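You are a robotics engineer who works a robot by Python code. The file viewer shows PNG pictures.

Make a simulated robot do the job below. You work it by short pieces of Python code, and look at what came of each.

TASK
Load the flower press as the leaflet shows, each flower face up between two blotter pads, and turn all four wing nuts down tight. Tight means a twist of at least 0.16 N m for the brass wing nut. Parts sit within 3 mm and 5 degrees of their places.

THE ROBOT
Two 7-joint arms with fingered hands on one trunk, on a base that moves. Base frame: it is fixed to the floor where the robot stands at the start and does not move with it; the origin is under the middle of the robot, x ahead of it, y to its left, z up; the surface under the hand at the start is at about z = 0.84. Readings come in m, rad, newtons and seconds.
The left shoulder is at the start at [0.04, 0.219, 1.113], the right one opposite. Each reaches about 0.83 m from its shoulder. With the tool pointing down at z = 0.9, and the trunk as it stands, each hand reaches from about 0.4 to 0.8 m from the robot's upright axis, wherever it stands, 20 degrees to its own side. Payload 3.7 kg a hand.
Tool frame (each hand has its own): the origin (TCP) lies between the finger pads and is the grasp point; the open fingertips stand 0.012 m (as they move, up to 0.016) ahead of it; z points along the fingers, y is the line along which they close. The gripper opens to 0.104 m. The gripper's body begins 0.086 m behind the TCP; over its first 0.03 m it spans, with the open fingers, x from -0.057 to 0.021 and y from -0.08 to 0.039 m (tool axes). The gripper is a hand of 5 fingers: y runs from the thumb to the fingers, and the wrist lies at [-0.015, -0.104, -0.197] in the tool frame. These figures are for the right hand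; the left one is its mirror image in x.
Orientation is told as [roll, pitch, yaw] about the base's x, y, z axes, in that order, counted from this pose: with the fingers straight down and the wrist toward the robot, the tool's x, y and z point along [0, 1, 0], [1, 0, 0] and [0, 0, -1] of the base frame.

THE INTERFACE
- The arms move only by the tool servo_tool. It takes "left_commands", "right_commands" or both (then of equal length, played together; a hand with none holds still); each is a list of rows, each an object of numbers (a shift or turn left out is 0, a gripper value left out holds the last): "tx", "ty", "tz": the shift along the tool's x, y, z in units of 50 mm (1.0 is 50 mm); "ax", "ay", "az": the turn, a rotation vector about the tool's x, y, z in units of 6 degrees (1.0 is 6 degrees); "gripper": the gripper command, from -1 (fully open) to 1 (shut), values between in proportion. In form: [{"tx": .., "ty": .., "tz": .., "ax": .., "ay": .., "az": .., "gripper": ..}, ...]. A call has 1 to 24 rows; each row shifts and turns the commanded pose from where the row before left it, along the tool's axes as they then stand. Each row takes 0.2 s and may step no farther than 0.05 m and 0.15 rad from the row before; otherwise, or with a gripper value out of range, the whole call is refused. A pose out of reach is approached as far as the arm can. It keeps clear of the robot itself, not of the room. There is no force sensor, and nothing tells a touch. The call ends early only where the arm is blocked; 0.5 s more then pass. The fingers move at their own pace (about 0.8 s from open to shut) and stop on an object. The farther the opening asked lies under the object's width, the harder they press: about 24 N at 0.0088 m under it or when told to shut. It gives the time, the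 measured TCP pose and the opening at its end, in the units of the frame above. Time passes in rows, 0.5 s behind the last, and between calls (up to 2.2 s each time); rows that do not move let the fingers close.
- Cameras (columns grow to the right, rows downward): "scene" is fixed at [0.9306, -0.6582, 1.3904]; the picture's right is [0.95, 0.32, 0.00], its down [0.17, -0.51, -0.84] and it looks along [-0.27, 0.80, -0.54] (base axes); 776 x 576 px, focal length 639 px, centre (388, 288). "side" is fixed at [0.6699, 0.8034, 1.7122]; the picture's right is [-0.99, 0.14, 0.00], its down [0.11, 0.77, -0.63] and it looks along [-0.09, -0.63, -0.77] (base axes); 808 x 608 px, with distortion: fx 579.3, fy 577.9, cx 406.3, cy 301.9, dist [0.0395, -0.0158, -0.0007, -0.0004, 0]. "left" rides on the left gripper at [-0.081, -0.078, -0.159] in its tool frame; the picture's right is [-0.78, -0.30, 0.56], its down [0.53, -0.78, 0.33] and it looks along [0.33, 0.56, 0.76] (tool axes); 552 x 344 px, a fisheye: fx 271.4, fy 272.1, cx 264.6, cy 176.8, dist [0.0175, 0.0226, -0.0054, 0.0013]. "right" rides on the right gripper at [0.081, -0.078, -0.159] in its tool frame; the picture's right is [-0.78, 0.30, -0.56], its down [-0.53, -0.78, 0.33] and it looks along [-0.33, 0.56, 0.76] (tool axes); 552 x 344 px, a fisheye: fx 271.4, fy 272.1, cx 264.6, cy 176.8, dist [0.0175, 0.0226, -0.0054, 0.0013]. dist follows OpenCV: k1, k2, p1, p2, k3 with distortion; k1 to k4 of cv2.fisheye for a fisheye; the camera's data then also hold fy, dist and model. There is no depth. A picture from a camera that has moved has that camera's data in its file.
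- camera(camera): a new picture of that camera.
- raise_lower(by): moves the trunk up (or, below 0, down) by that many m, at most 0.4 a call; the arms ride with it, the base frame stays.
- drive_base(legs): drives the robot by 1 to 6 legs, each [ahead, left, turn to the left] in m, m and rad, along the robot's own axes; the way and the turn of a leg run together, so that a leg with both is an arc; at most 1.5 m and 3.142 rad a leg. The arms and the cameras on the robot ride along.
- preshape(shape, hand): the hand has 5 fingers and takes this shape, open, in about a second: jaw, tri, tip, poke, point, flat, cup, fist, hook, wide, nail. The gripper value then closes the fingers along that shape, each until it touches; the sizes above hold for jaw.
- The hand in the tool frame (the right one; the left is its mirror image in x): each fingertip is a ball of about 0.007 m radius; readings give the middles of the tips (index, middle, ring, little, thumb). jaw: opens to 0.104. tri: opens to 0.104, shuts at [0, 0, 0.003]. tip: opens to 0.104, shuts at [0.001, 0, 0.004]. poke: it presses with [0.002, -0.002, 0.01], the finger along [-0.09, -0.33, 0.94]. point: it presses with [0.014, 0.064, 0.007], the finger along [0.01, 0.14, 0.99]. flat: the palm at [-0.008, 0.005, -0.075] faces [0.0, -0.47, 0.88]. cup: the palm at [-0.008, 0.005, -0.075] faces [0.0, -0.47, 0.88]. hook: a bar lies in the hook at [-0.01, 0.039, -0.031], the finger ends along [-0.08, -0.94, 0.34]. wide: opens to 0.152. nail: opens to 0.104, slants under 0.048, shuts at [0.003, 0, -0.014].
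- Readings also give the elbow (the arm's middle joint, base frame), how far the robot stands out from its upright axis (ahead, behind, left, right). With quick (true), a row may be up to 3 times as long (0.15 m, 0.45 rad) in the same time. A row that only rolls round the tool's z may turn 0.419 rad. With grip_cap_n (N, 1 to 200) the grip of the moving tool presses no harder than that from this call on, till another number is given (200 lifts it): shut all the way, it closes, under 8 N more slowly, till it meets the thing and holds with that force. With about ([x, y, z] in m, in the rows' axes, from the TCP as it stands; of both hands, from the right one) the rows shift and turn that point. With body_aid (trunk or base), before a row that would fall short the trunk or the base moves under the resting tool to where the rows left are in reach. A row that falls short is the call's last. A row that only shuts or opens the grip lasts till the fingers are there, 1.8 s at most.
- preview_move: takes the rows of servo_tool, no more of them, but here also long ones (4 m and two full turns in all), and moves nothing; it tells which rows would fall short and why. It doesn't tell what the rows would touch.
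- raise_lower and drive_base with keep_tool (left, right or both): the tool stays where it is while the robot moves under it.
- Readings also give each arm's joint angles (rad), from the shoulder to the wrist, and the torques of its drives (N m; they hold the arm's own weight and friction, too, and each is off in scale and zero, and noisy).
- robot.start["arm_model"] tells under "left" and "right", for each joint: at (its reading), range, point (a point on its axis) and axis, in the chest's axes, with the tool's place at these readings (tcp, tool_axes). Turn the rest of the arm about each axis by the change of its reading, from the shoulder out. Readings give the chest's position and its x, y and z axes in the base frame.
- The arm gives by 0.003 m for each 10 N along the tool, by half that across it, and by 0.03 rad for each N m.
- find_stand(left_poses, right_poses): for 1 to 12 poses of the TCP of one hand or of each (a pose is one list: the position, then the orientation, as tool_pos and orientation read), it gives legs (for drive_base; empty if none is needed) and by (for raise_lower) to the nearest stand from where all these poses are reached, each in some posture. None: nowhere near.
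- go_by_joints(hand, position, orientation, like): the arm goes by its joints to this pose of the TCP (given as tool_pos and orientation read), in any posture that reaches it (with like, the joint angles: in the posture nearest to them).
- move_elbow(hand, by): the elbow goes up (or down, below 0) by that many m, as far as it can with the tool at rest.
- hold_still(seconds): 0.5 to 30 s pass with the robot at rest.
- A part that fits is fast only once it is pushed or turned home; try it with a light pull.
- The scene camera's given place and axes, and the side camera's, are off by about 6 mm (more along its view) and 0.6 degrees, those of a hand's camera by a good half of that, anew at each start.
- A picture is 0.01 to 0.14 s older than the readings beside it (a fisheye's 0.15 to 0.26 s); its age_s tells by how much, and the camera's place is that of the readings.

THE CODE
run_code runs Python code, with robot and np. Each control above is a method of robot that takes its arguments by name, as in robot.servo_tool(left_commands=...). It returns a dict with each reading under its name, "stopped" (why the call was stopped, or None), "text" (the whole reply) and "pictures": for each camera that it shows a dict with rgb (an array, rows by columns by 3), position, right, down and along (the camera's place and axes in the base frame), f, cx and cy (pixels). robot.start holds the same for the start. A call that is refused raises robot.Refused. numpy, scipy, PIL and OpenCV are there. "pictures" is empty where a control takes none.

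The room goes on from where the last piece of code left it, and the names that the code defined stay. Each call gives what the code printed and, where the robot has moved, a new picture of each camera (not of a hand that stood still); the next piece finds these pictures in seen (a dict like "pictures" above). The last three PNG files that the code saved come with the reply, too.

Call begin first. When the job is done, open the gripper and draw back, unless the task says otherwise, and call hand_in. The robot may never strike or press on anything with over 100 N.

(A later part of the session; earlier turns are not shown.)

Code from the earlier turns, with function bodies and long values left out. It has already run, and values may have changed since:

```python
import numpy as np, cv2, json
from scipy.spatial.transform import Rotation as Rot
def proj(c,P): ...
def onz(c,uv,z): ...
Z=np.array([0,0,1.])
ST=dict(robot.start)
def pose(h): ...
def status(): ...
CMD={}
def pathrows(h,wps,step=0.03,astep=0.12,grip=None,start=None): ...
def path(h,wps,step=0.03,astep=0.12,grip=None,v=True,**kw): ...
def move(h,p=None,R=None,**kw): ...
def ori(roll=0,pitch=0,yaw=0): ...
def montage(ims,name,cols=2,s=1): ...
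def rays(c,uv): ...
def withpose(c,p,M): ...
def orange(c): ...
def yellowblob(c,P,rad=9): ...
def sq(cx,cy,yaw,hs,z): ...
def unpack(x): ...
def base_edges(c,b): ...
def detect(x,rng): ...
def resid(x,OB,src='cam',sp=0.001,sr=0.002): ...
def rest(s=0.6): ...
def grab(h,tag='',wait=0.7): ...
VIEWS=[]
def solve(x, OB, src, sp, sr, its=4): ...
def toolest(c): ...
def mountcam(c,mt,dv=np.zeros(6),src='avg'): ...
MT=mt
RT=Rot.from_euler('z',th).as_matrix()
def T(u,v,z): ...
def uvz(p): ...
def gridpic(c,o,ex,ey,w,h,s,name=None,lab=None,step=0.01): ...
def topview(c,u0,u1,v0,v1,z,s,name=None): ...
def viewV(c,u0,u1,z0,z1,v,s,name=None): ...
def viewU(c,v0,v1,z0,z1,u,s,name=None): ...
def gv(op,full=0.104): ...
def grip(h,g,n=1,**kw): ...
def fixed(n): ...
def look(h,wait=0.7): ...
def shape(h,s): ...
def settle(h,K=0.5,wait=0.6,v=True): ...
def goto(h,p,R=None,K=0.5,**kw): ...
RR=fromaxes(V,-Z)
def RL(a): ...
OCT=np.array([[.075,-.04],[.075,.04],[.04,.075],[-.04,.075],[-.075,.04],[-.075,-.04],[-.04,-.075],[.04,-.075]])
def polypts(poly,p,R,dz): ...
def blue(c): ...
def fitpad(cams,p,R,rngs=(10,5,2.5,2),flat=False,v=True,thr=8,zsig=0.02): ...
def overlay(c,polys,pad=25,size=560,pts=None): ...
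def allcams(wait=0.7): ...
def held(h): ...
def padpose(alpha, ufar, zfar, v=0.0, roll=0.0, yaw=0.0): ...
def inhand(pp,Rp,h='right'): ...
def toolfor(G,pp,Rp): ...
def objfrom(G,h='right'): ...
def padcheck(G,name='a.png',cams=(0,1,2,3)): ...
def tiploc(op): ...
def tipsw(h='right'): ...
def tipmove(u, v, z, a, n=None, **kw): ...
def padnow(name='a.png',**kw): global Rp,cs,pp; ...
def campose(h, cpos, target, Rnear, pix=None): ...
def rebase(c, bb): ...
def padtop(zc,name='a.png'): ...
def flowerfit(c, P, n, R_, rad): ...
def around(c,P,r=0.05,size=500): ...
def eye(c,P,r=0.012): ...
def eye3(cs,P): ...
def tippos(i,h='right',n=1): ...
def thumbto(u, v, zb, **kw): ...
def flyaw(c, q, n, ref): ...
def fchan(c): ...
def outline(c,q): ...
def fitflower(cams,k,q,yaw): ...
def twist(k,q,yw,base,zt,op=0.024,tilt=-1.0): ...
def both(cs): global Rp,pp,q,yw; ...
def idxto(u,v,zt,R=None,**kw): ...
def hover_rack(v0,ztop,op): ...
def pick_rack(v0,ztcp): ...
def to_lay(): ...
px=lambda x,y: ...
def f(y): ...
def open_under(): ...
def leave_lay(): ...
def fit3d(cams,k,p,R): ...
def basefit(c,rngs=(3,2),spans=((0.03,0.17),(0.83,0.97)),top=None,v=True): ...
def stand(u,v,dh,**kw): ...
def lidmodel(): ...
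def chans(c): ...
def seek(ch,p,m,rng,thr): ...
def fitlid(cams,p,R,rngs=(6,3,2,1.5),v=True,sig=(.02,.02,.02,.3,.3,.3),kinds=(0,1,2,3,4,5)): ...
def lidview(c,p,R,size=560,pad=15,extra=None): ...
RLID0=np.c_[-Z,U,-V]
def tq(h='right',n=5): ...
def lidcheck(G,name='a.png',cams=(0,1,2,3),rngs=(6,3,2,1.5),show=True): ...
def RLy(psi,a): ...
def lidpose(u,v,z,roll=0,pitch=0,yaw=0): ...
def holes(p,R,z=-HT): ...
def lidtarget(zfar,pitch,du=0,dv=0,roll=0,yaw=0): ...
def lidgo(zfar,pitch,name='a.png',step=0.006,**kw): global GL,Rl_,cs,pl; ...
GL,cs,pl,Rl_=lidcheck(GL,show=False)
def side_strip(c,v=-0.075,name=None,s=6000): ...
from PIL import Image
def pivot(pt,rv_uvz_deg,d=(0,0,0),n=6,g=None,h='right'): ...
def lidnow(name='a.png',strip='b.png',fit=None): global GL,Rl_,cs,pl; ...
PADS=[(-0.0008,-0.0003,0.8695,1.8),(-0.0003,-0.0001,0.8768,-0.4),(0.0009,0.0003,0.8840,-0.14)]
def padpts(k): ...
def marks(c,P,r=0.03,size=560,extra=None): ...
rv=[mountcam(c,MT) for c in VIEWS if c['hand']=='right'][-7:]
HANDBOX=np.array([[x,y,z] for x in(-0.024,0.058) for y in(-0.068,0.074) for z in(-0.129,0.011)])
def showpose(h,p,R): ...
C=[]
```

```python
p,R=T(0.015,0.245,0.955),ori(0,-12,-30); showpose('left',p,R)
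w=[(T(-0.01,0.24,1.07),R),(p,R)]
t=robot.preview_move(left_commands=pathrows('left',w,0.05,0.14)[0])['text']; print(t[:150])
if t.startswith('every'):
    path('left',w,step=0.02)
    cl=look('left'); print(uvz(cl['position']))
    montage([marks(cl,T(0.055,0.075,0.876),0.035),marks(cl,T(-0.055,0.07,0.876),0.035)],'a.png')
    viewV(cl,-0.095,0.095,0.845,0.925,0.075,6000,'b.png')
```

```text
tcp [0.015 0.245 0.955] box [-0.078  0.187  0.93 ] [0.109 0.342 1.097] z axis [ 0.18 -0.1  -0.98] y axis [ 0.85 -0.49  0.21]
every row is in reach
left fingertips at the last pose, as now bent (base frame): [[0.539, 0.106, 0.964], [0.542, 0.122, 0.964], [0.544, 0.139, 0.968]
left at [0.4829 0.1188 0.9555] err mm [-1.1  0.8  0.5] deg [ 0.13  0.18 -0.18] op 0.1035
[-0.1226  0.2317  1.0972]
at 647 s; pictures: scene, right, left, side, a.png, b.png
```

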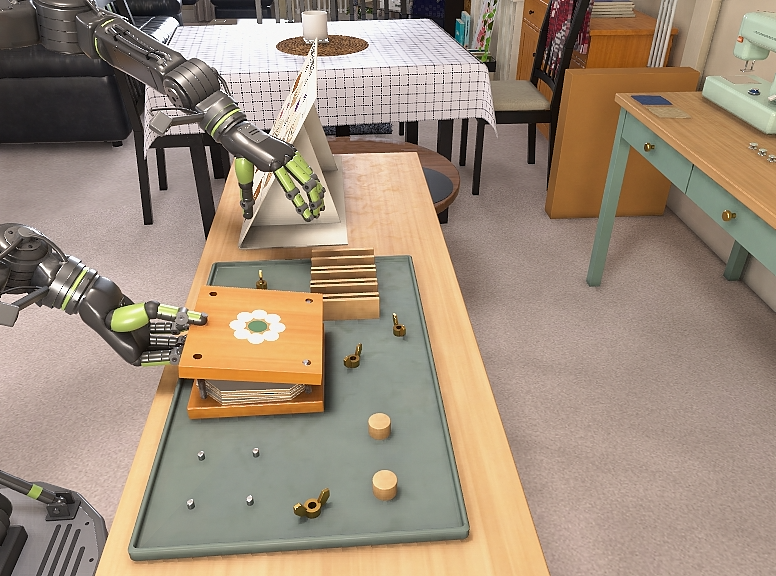

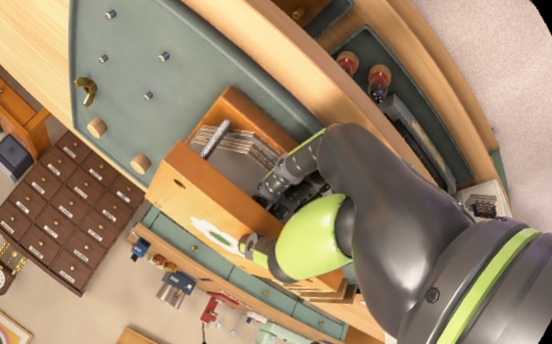

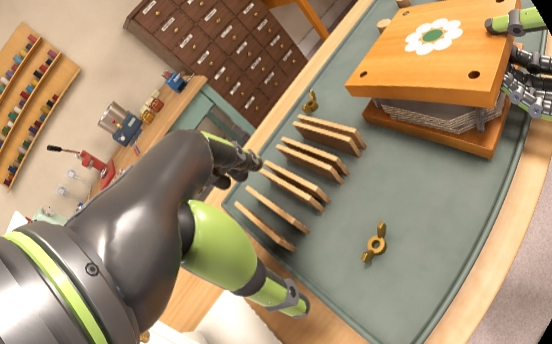

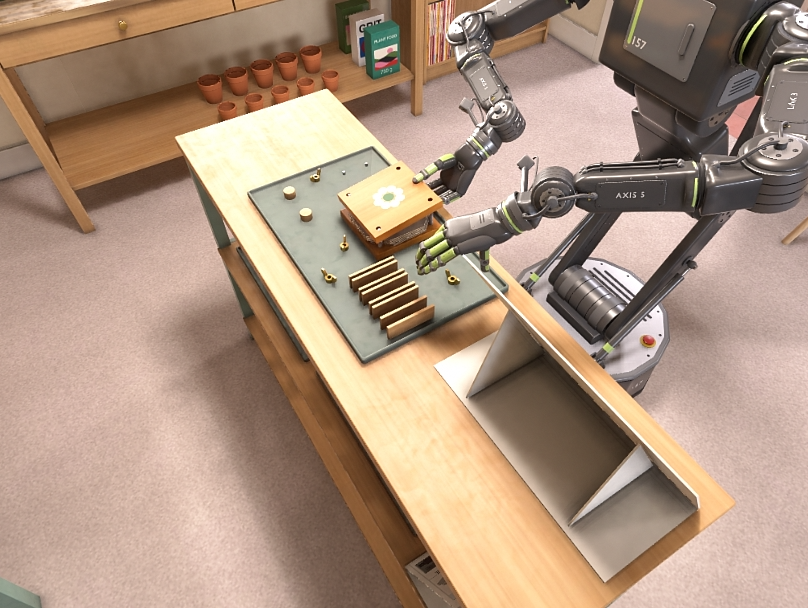

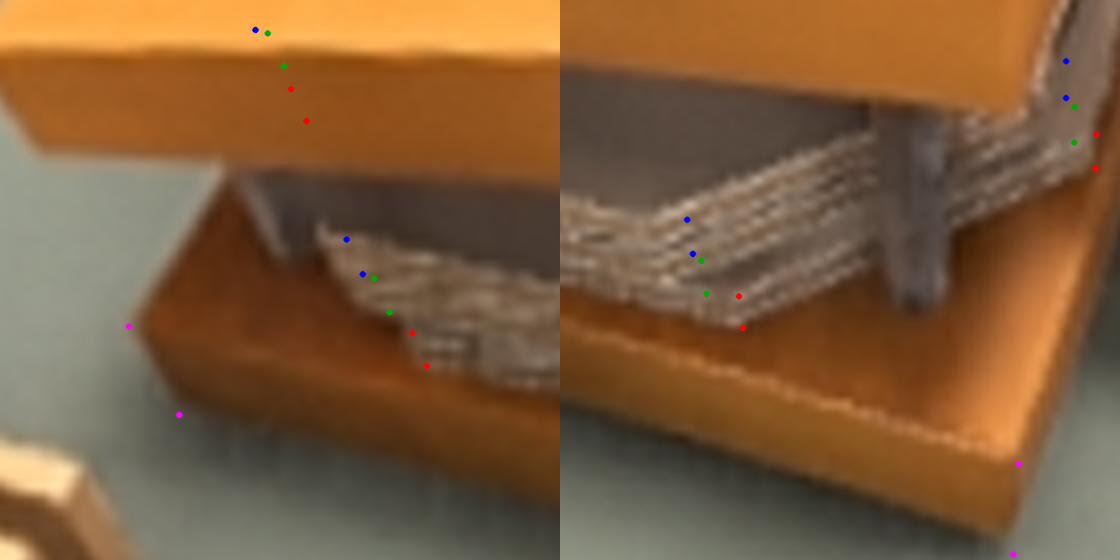

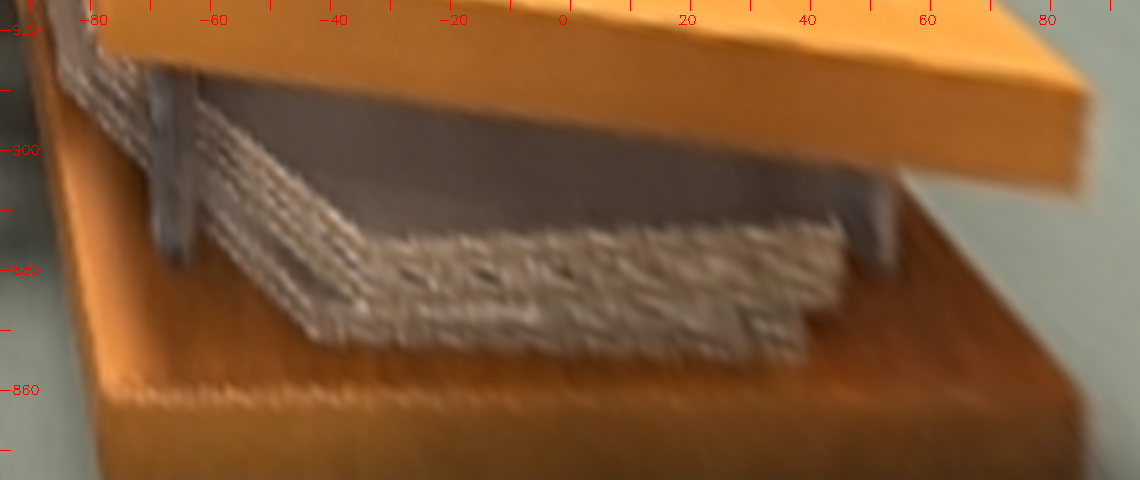

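```python
path('left',[(T(-0.01,0.24,1.07),ori(0,-12,-30)),(T(-0.01,0.16,1.08),ori(0,0,-30))],step=0.025,v=False)
lidnow(name=None,strip=None)
pivot(T(-0.063,0.003,0.915),(-1,-5,0),(0,0.001,0.002),n=5)
pivot(T(-0.063,0.003,0.917),(0,-4,0),(0,0,0.004),n=5)
lidnow()
```

```text
lid centre [  1.1  -0.8 916.7] rpy [2.79 7.94 0.35] n [ 0.138 -0.048  0.989] med 0.58 [143, 147, 125]
holes [[61.3, 61.9, 902.2], [61.3, -61.9, 896.2], [-61.5, 61.2, 919.3], [-61.5, -62.7, 913.3]] tool [-66.7  -3.3 925.4] [-66.6  -4.4 924.5] hand rpy [-5.8 -1.8 -0.1]
op 0.0084 tips [[-62.2, -9.6, 912.3], [-63.0, 6.5, 912.4], [-67.2, 23.8, 913.5], [-79.2, 38.0, 913.7], [-64.0, -1.8, 940.5]]
lid centre [  0.6   0.  930.2] rpy [0.33 0.95 0.6 ] n [ 0.017 -0.006  1.   ] med 0.57 [145, 152, 143]
holes [[61.8, 62.7, 920.5], [63.1, -61.3, 919.8], [-62.2, 61.4, 922.6], [-60.9, -62.6, 921.9]] tool [-68.3  -2.2 930.8] [-67.2  -3.3 929.5] hand rpy [ -6.8 -10.8  -0. ]
op 0.0078 tips [[-62.2, -9.0, 920.3], [-61.9, 8.5, 918.4], [-66.7, 23.5, 919.5], [-78.7, 39.0, 916.6], [-68.0, -0.4, 946.1]]
at 653 s; pictures: scene, right, left, side, a.png, b.png
```

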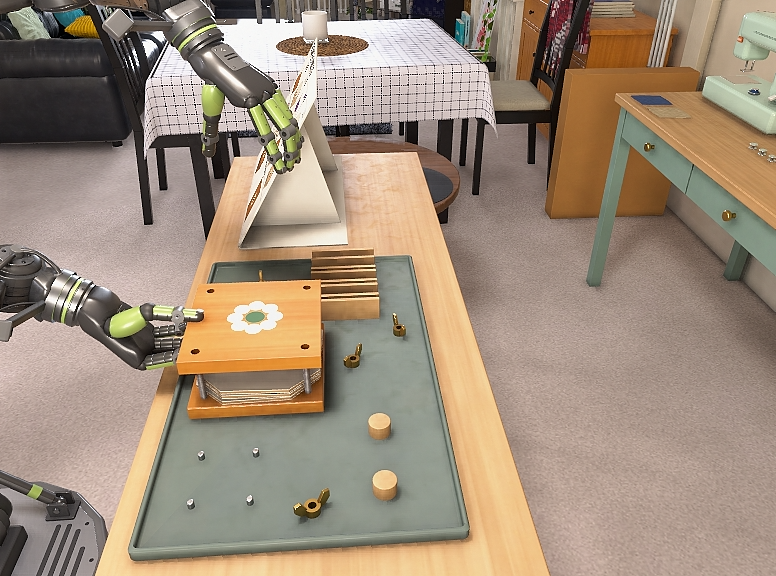

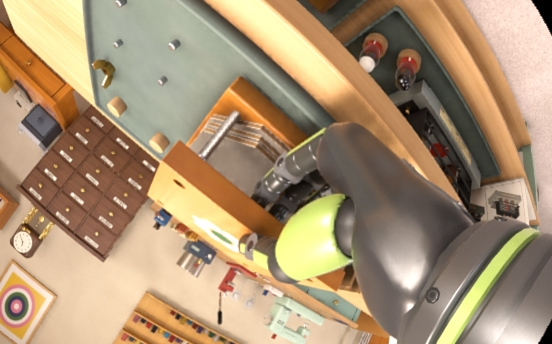

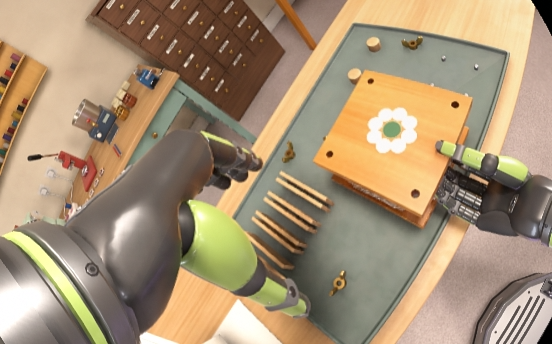

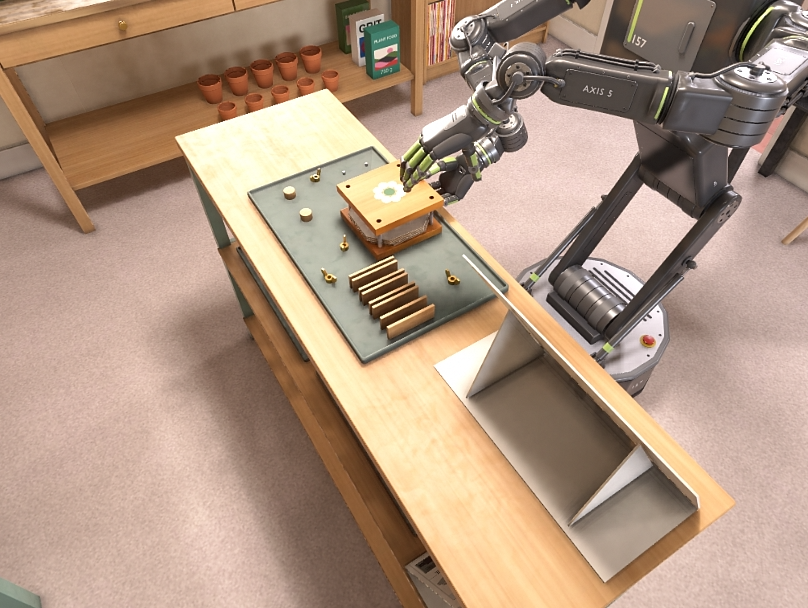

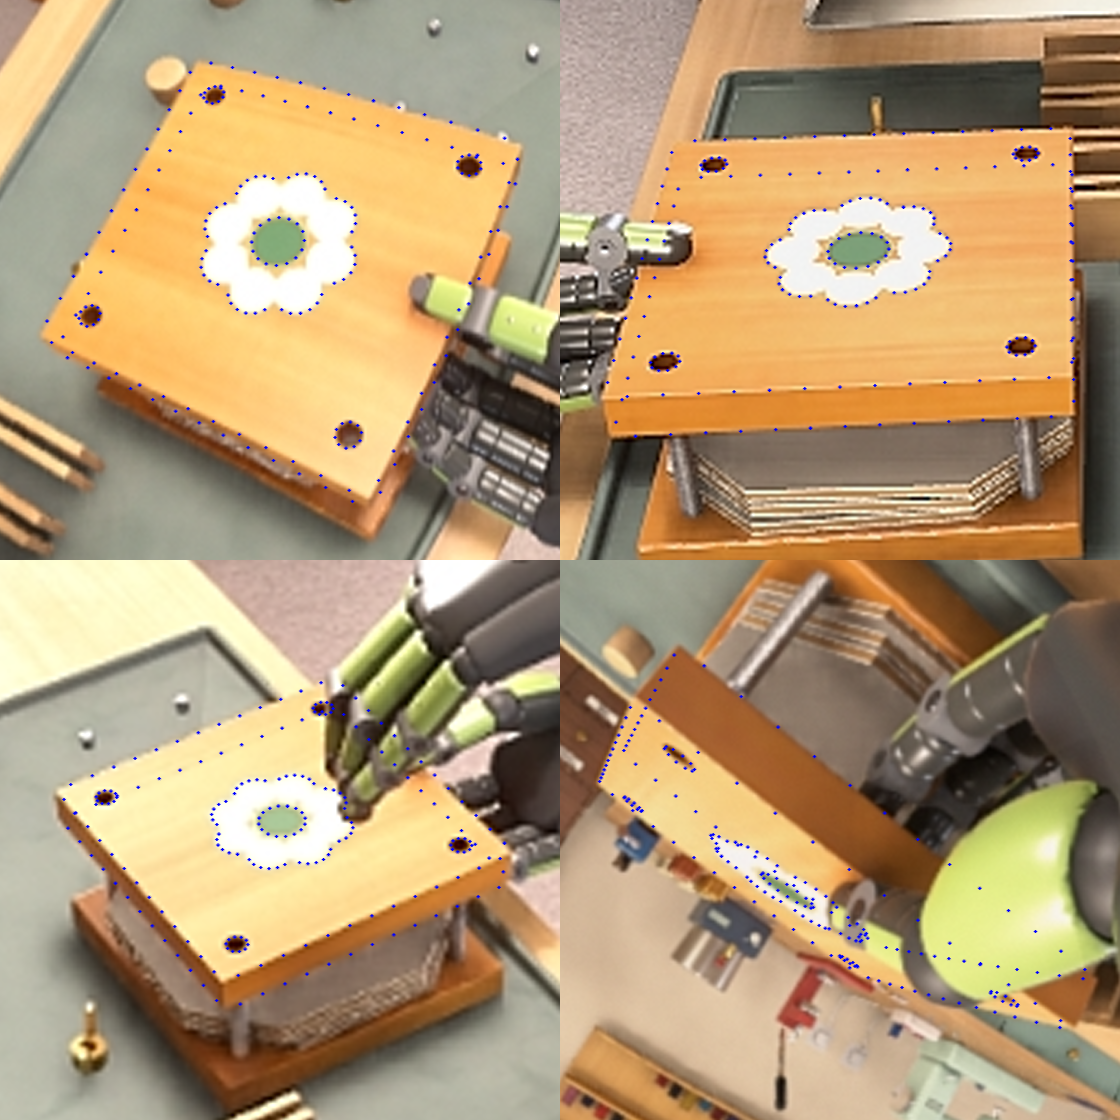

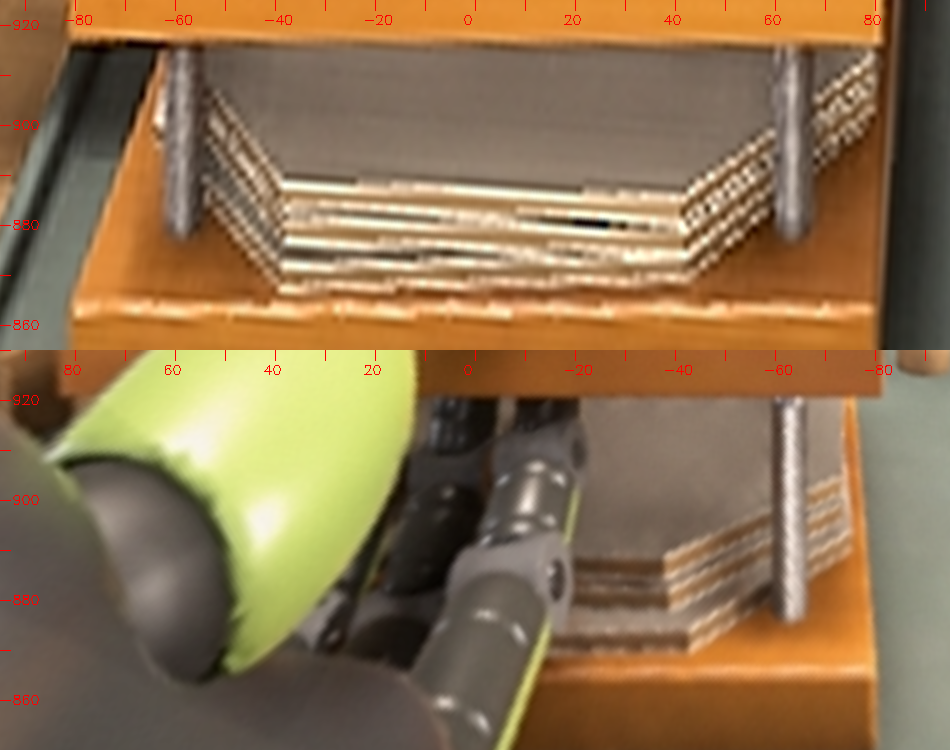

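```python
p,R=CMD['right']
move('right',p+0.05*Z,R,step=0.008,v=False)
path('right',[(T(-0.0607,-0.1626,1.005),RLy(-5,4)),(T(-0.055,-0.185,1.03),RLy(-18,28)),(T(-0.05,-0.18,1.05),RLy(-38,45)),(T(-0.04,-0.17,1.07),RLy(-58,62)),(T(-0.035,-0.17,1.08),RLy(-78,80)),(T(-0.035,-0.18,1.09),RR)],step=0.015,astep=0.07)
Gh=(np.array([0,0.002,0.067]),Rot.from_rotvec(np.radians([-4,0,7])).as_matrix()@RR.T@RLID0)
GL,cs,pl,Rl_=lidcheck(Gh,cams=(1,2,3),rngs=(14,10,6,3,2,1.5),name='a.png')
pp,Rp=fitpad([cs[0],cs[2]],*padpose(0,0.078,0.881),rngs=(5,2.5,2))
montage([overlay(c,[polypts(OCT,pp,Rp,0.003)]) for c in cs[:3]],'b.png')
```

```text
right at [ 0.6103 -0.2913  1.0893] err mm [ 2.7  0.4 -0.7] deg [-0.13 -0.12  0.  ] op 0.0073
lid centre [ -38.6 -181.6 1022.8] rpy [-120.76   83.83  149.19] n [-0.003 -0.998 -0.055] med 0.76 [146, 60, 111]
in hand [ 3.6 -1.6 67.2] [-3.16  5.3   0.04] op 0.0078 [[7.3, 10.4, 4.3], [-11.1, 11.9, 5.5], [-26.7, 11.0, -0.8], [-40.0, 8.4, -13.2], [-0.3, -14.6, 2.7]]
pad centre [  4.3  -0.2 883.7] rpy [-0.45  0.57 -2.28] med 0.18 130
at 665 s; pictures: scene, right, side, a.png, b.png
```

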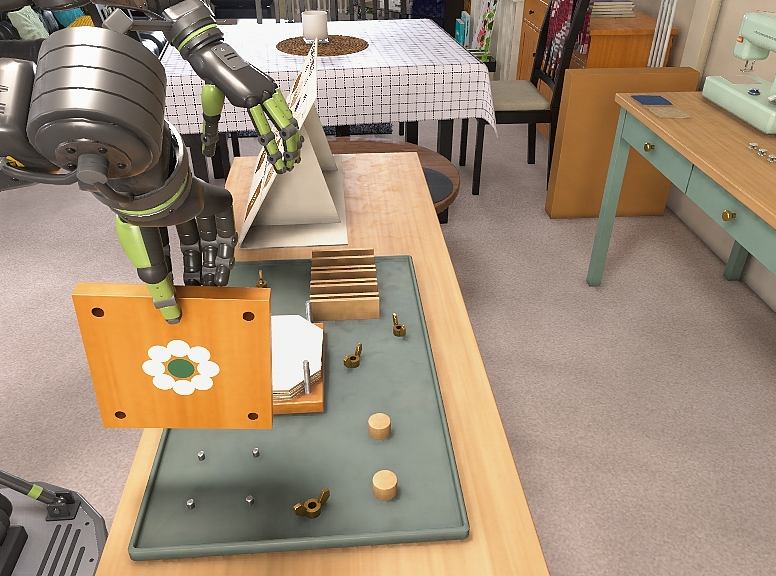

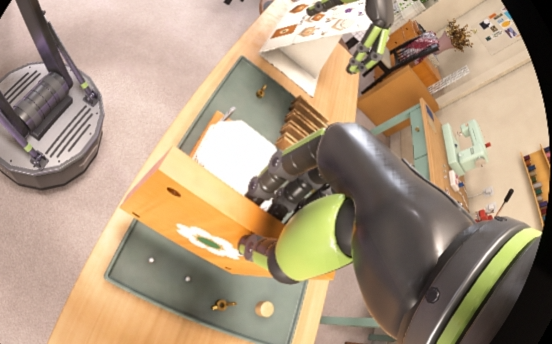

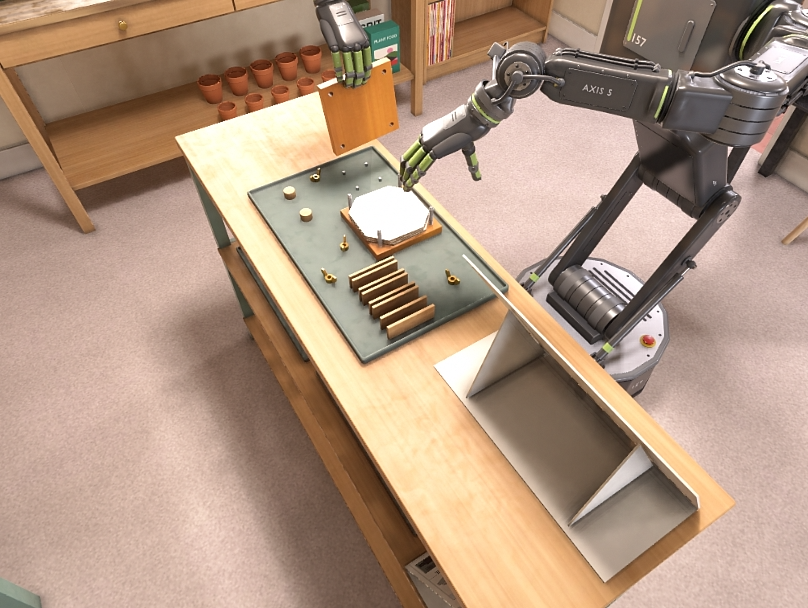

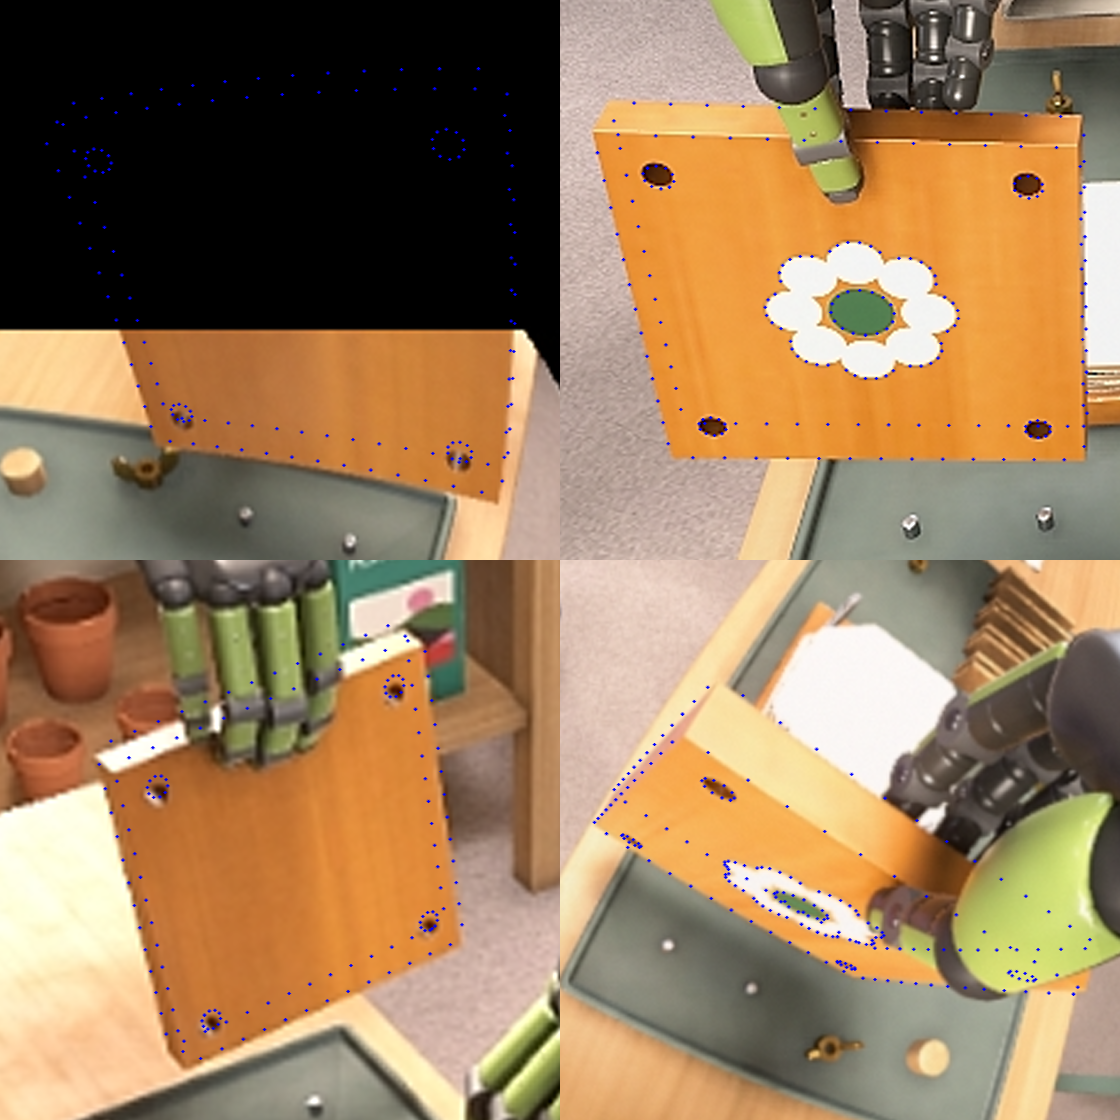

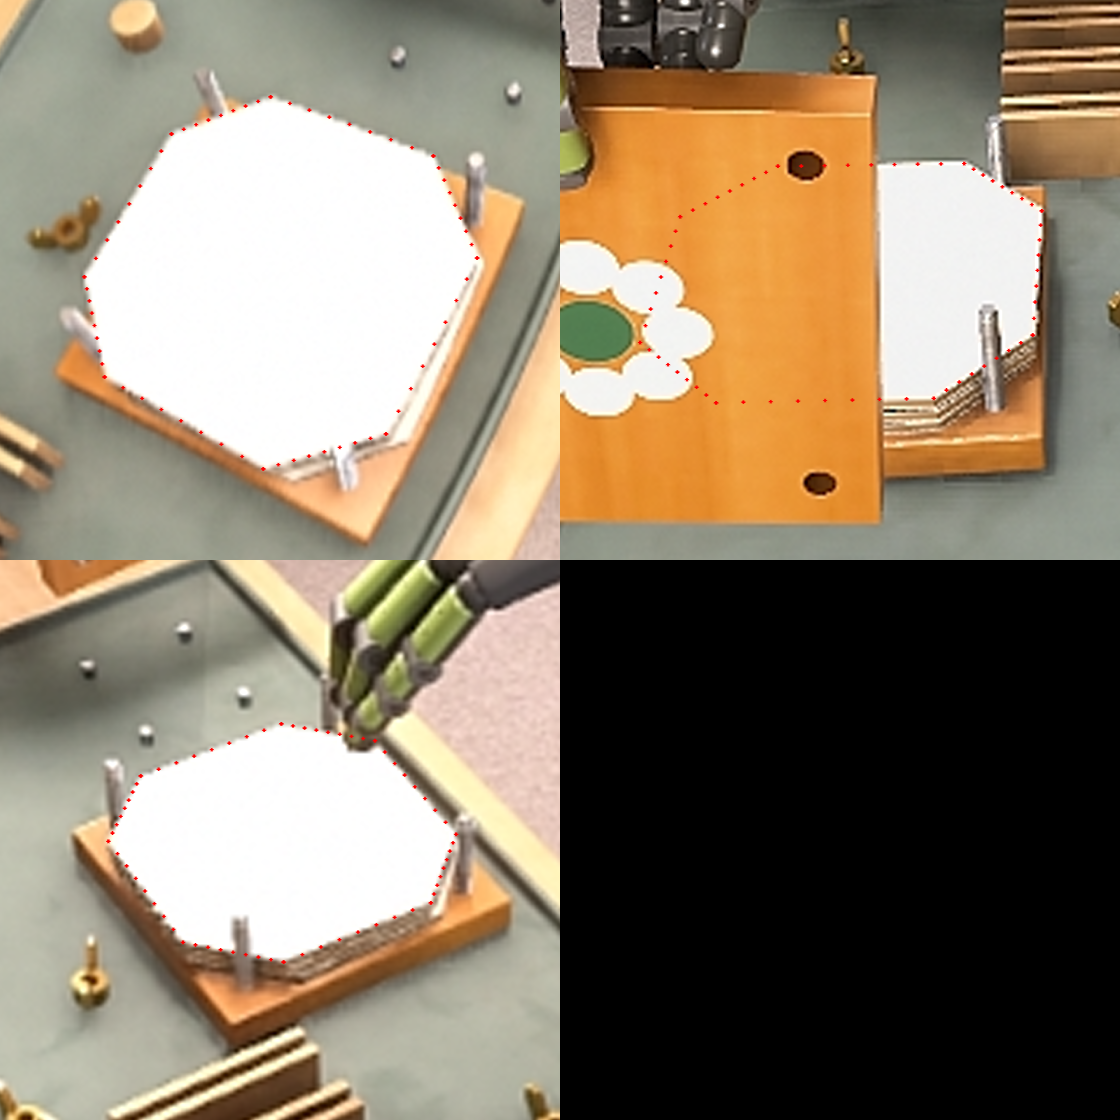

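```python
print([uvz(onz(cs[2],p,0.84)).round(3) for p in [(175,137),(325,90)]])
w=[(T(-0.04,-0.24,1.07),ori(0,0,45)),(T(-0.06,-0.30,1.05),ori(0,0,0))]
print(robot.preview_move(right_commands=pathrows('right',w,0.05,0.14)[0])['text'][:200])
```

```text
[array([ 0.293, -0.562,  0.84 ]), array([-0.125, -0.561,  0.84 ])]
every row is in reach
right fingertips at the last pose, as now bent (base frame): [[0.639, -0.4, 1.045], [0.648, -0.417, 1.044], [0.653, -0.432, 1.05], [0.656, -0.445, 1.062], [0.618, -0.418, 1.046]]
at 665 s; pictures: scene, side
```

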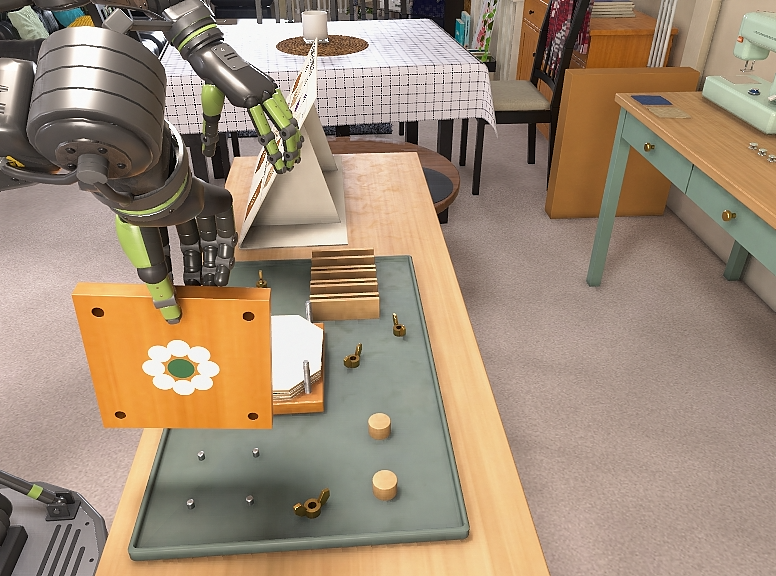

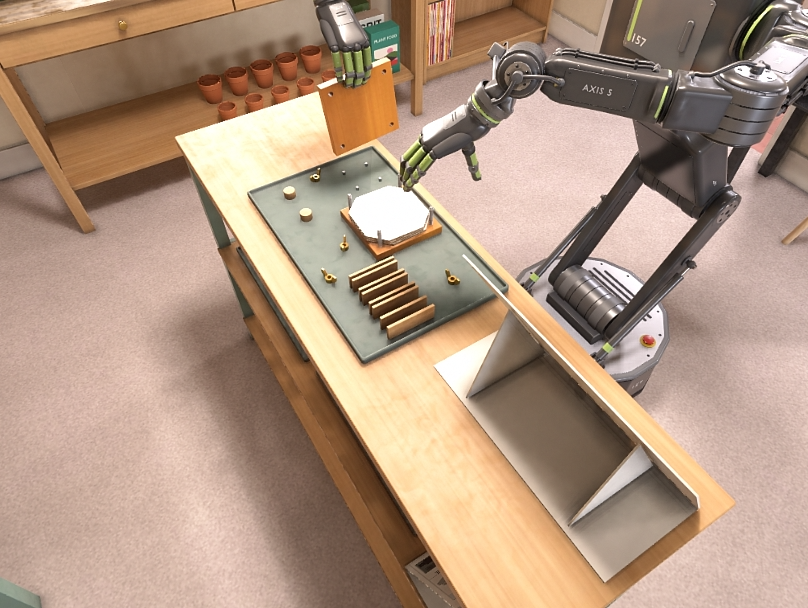

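```python
path('right',w,step=0.02,astep=0.09)
move('left',T(-0.17,0.24,1.13),ori(0,0,-30),v=False)
stand(-0.50,0.05,0)
print(uvz(pose('right')[0]),uvz(pose('left')[0]))
move('right',T(-0.045,-0.37,1.005),ori(),step=0.02)
shape('left','poke')
print(ST['left_fingertips'])
move('left',T(0.09,0.01,0.97),ori(0,0,-20)); settle('left')
status()
GL,cs,pl,Rl_=lidcheck(GL,cams=(2,3),show=False)
c=rebase(cs[0],basefit(cs[0]))
pp,Rp=fitpad([c],T(0.003,0,0.884),RT.copy(),rngs=(5,2.5,2),flat=True,zsig=0.001)
pp,Rp=fitpad(cs[:3],pp,Rp,rngs=(2.5,2))
topview(c,-0.09,0.11,-0.09,0.09,0.887,5000,'a.png')
```

```text
right at [ 0.6334 -0.4116  1.0473] err mm [ 0.9  0.1 -2.7] deg [0.05 0.02 0.1 ] op 0.0082
base [-0.5011  0.0525  0.    ] 0.676822960420475 None
[ 0.0761 -0.3741  1.0497] [-0.0343  0.1662  1.1285]
right at [ 0.6747 -0.4711  1.0031] err mm [ 0.5 -1.2 -1.9] deg [0.16 0.07 0.22] op 0.0089
poke 0.0 [-0.0038 -0.0033  0.0006  0.0097 -0.0036 -0.0453  0.0251 -0.0066 -0.0514  0.0378 -0.0086 -0.0568 -0.0155  0.0046 -0.0348]
[[-0.0038, -0.0033, 0.0006], [0.0097, -0.0036, -0.0453], [0.0251, -0.0066, -0.0514], [0.0378, -0.0086, -0.0568], [-0.0155, 0.0046, -0.0348]]
left at [ 0.6465 -0.0685  0.9673] err mm [ 0.  -0.9 -2.7] deg [-0.12  0.11 -0.01] op 0.0
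left est [ 89.4   9.  967.8] err uvz [-0.6 -1.  -2.2] [-0.09 -0.06 -0.13]
left [ 0.6462 -0.0684  0.9676] [ 0.  -0.1  3.3] op 0.0 poke q [ 1.588  0.195 -1.747  1.337  1.094 -0.979  0.983] elb [0.3071 0.1204 1.21  ]
right [ 0.6751 -0.4712  1.0028] [ 0.1  0.  23.7] op 0.0083 jaw q [ 0.632  1.52  -0.634  1.95   1.241 -1.     0.497] elb [ 0.3718 -0.7269  1.1995]
base [0.0874, -0.2643, 0.422] chest [0.0926, -0.2678, 1.2109] t 681.8 stopped None
lid centre [ -44.9 -369.4  932.6] rpy [-107.21   86.91   68.04] n [-0.996  0.083 -0.016] med 0.54 [63, 126]
in hand [ 0.6  0.1 72.4] [-1.04  2.91  4.75] op 0.0083 [[6.2, 11.6, 4.5], [-10.8, 11.2, 4.2], [-26.9, 9.8, -2.0], [-41.9, 10.1, -12.6], [0.3, -17.2, 3.1]]
base offset mm [-0.2  0.1] deg 0.28 edges [(0, 4), (1, 8), (2, 16), (3, 13)] med 0.33
pad centre [  3.8  -0.8 883.8] rpy [-0.    0.   -2.21] med 0.22 46
pad centre [  4.1  -0.6 883.8] rpy [-0.07  0.62 -2.26] med 0.28 169
at 683 s; pictures: scene, right, left, side, a.png
```

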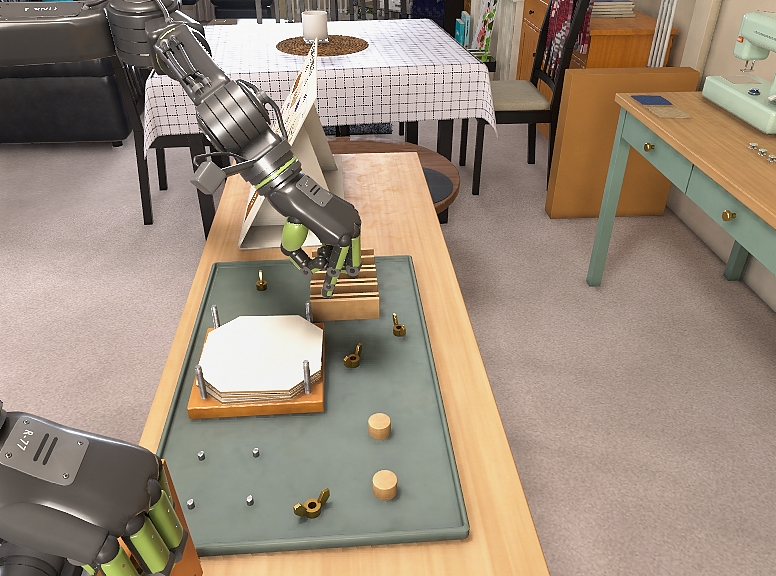

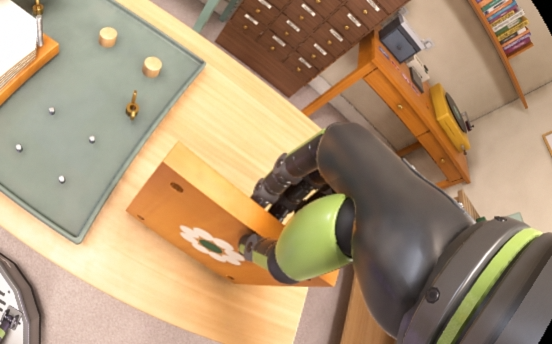

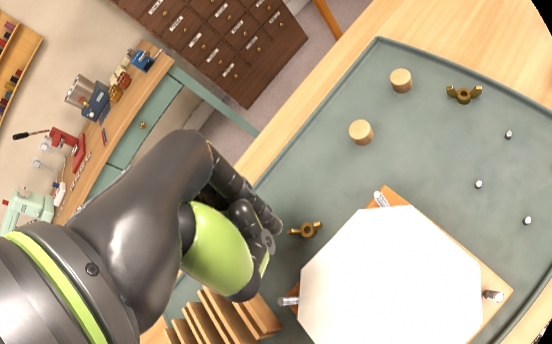

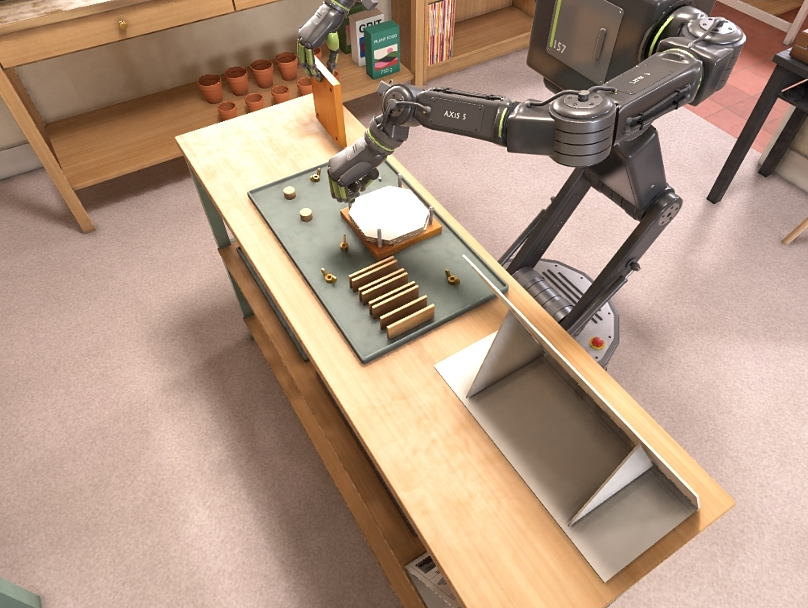

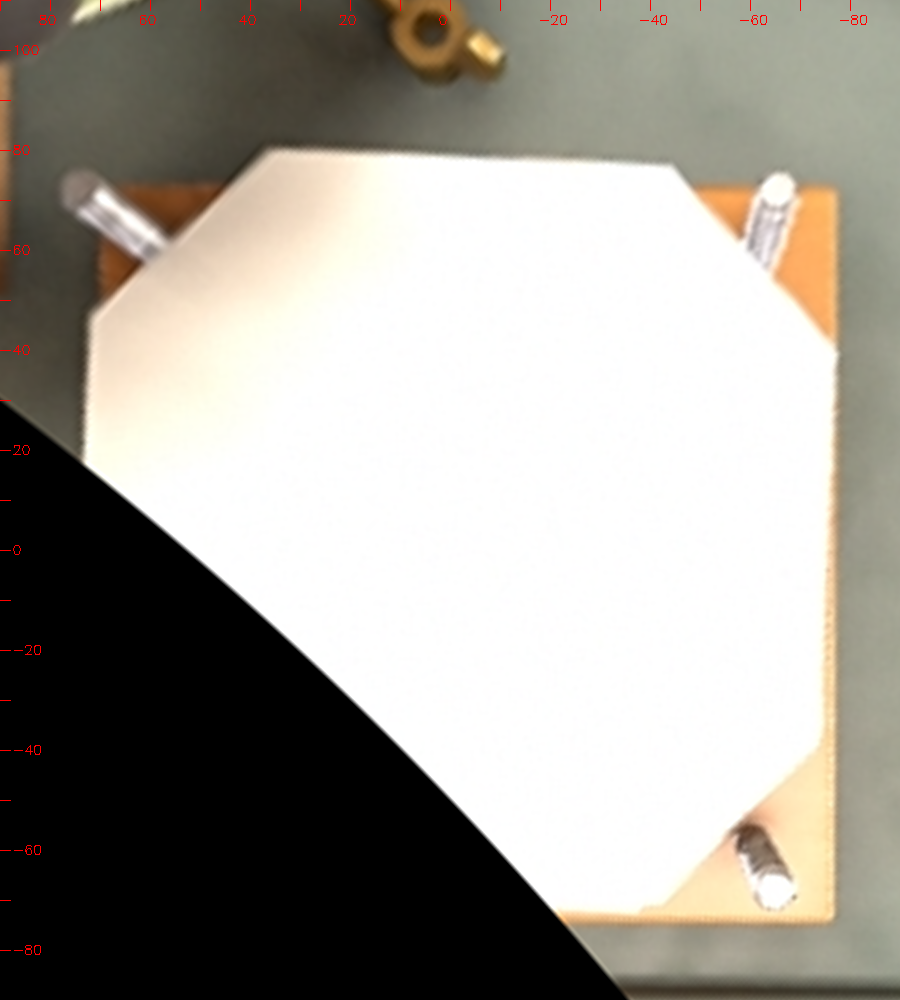

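```python
def lidinhand():
    c=look('right',0); pt,Rt=c['te']; p,R=fitlid([c],pt+Rt@GL[0],Rt@GL[1],rngs=(6,3,2,1.5),v=False); G=(Rt.T@(p-pt),Rt.T@R)
    print('lid in hand',(G[0]*1e3).round(1),np.degrees(Rot.from_matrix(G[1]@(RR.T@RLID0).T).as_rotvec()).round(1)); return G
GL=lidinhand()
LIX=np.array(ST['left_fingertips'][0]); RLp=ori(0,0,-20)
def lidx(u,v,z,**kw): return move('left',T(u,v,z)-RLp@LIX,RLp,**kw)
lidx(0.093,-0.016,0.92,v=False); settle('left'); lidx(0.092,-0.016,0.892,step=0.008,v=False); lidx(0.0905,-0.016,0.881,step=0.004,v=False); settle('left')
cs=allcams(); print(tipsw('left')[0], (uvz(cs[0]['te'][0]+cs[0]['te'][1]@LIX)*1e3).round(1))
viewV(cs[1],0.04,0.13,0.85,0.93,-0.016,10000,'a.png'); topview(cs[0],0.03,0.13,-0.06,0.04,0.885,8000,'b.png')
```

```text
lid in hand [ 1.9 -0.7 70.3] [-1.1  2.8  4.9]
Traceback (most recent call last):
  File "code113", line 7, in <module>
    lidx(0.093,-0.016,0.92,v=False); settle('left'); lidx(0.092,-0.016,0.892,step=0.008,v=False); lidx(0.0905,-0.016,0.881,step=0.004,v=False); settle('left')
    ~~~~^^^^^^^^^^^^^^^^^^^^^^^^^^^
TypeError: lidx() got multiple values for argument 'v'
at 683 s; pictures: none, as the robot has not moved
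```

```python
def lidx(u_,v_,z_,**kw): return move('left',T(u_,v_,z_)-RLp@LIX,RLp,v=False,**kw)
lidx(0.093,-0.016,0.92); settle('left'); lidx(0.092,-0.016,0.892,step=0.008); lidx(0.0905,-0.016,0.881,step=0.004); settle('left')
cs=allcams(); print(tipsw('left')[0], (uvz(cs[0]['te'][0]+cs[0]['te'][1]@LIX)*1e3).round(1))
viewV(cs[1],0.04,0.13,0.85,0.93,-0.016,10000,'a.png'); topview(cs[0],0.03,0.13,-0.06,0.04,0.885,8000,'b.png')
```

```text
left est [ 93.2 -16.2 922.2] err uvz [ 0.2 -2.3 -0.9] [-0.08 -0.03 -0.1 ]
left est [ 89.5 -12.8 884.7] err uvz [-1.   1.   0.6] [ 0.05  0.07 -0.01]
[ 89.9905 -15.4792 881.3135] [ 89.6 -14.9 881.6]
at 687 s; pictures: scene, left, side, a.png, b.png
```

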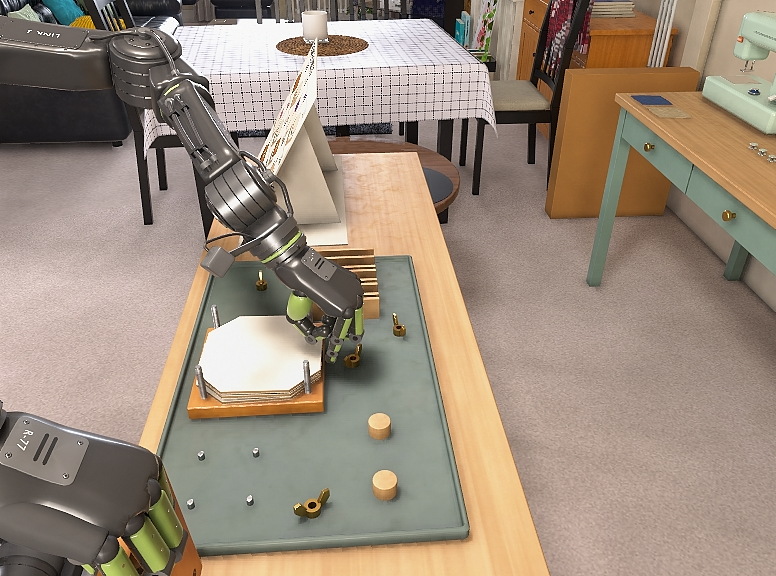

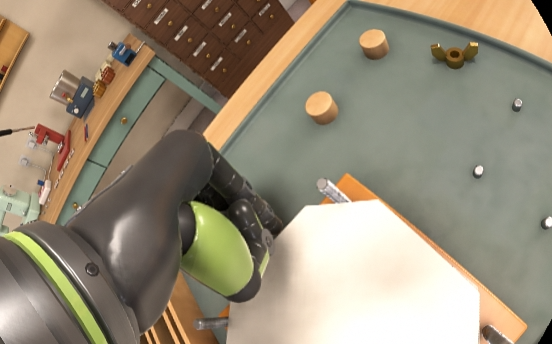

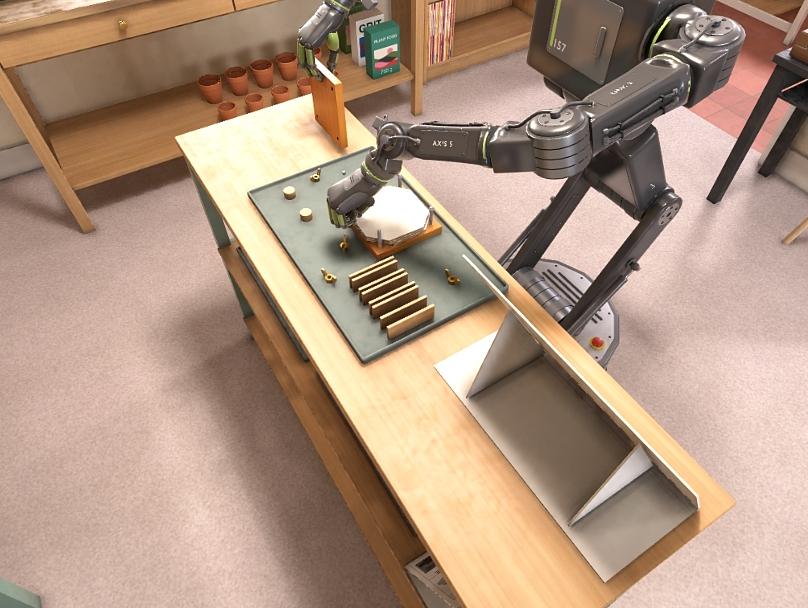

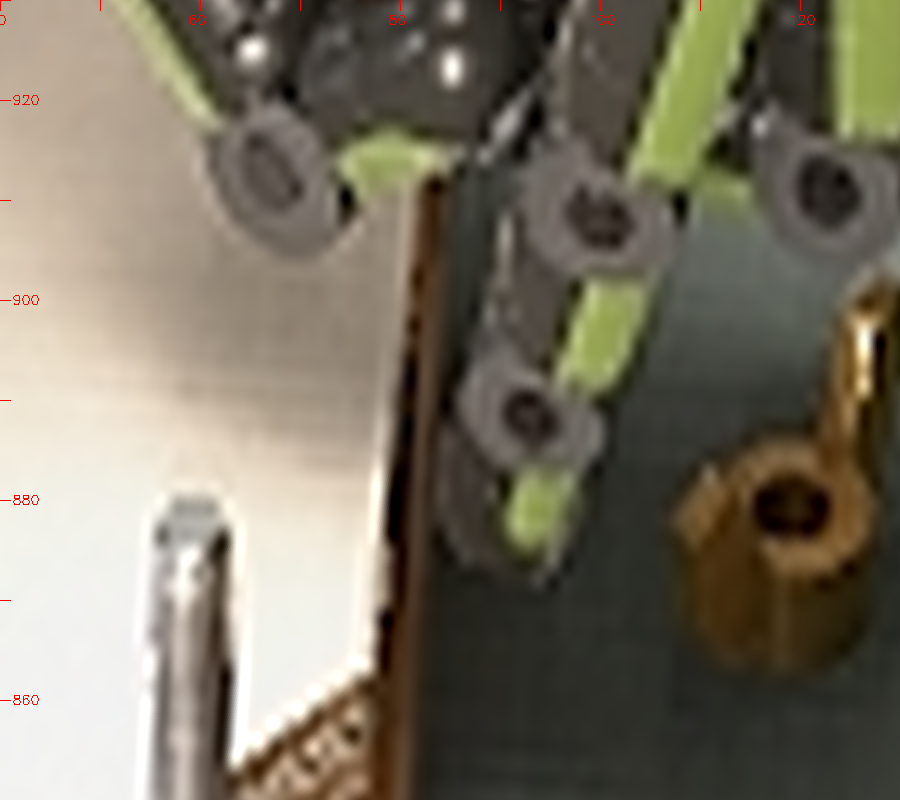

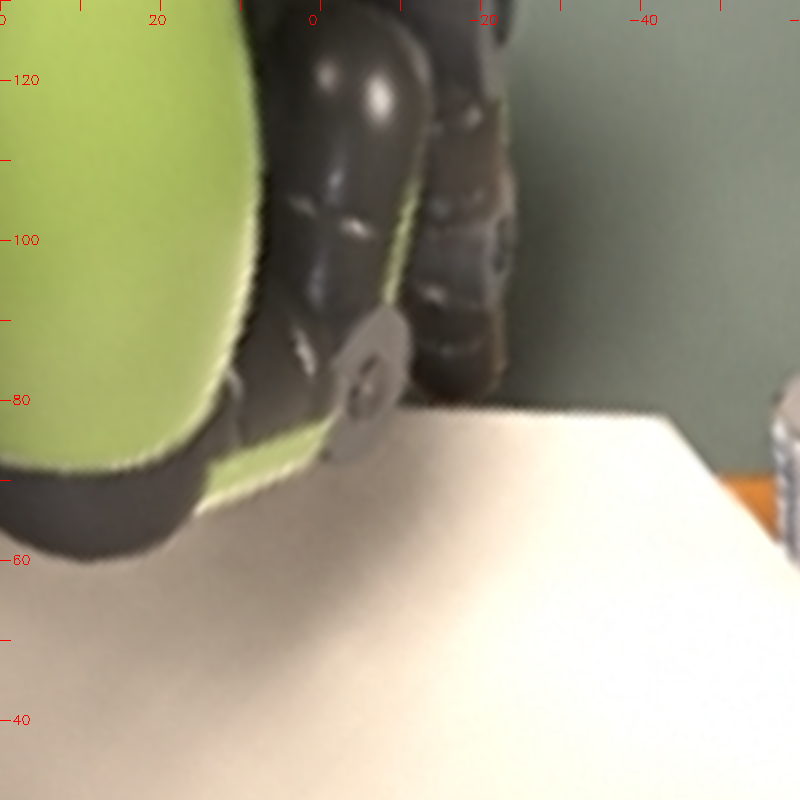

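```python
def padstate(name='a.png'):
    global cs,pp,Rp
    cs=allcams(); pp,Rp=fitpad(cs[:3],pp,Rp,rngs=(4,2.5,2),zsig=0.001)
    print('tip',tipsw('left')[0].round(1),(uvz(cs[0]['te'][0]+cs[0]['te'][1]@LIX)*1e3).round(1))
    a=viewV(cs[1],-0.095,0.095,0.855,0.915,-0.075,6000); b=viewV(cs[2],-0.095,0.095,0.855,0.915,0.075,6000)
    Image.fromarray(np.vstack([a,b])).save(name)
padstate('a.png')
lidx(0.0845,-0.015,0.880,step=0.002); lidx(0.0825,-0.0135,0.880,step=0.001)
padstate('b.png')
```

```text
pad centre [  4.    0.  883.5] rpy [ 0.03  0.59 -2.02] med 0.26 133
tip [ 90.  -15.5 881.3] [ 89.6 -14.9 881.6]
pad centre [  1.1   0.4 884.2] rpy [-0.06  0.46 -1.95] med 0.27 137
tip [ 82.5 -13.5 880. ] [ 82.6 -13.8 880.4]
at 691 s; pictures: scene, left, side, a.png, b.png
```

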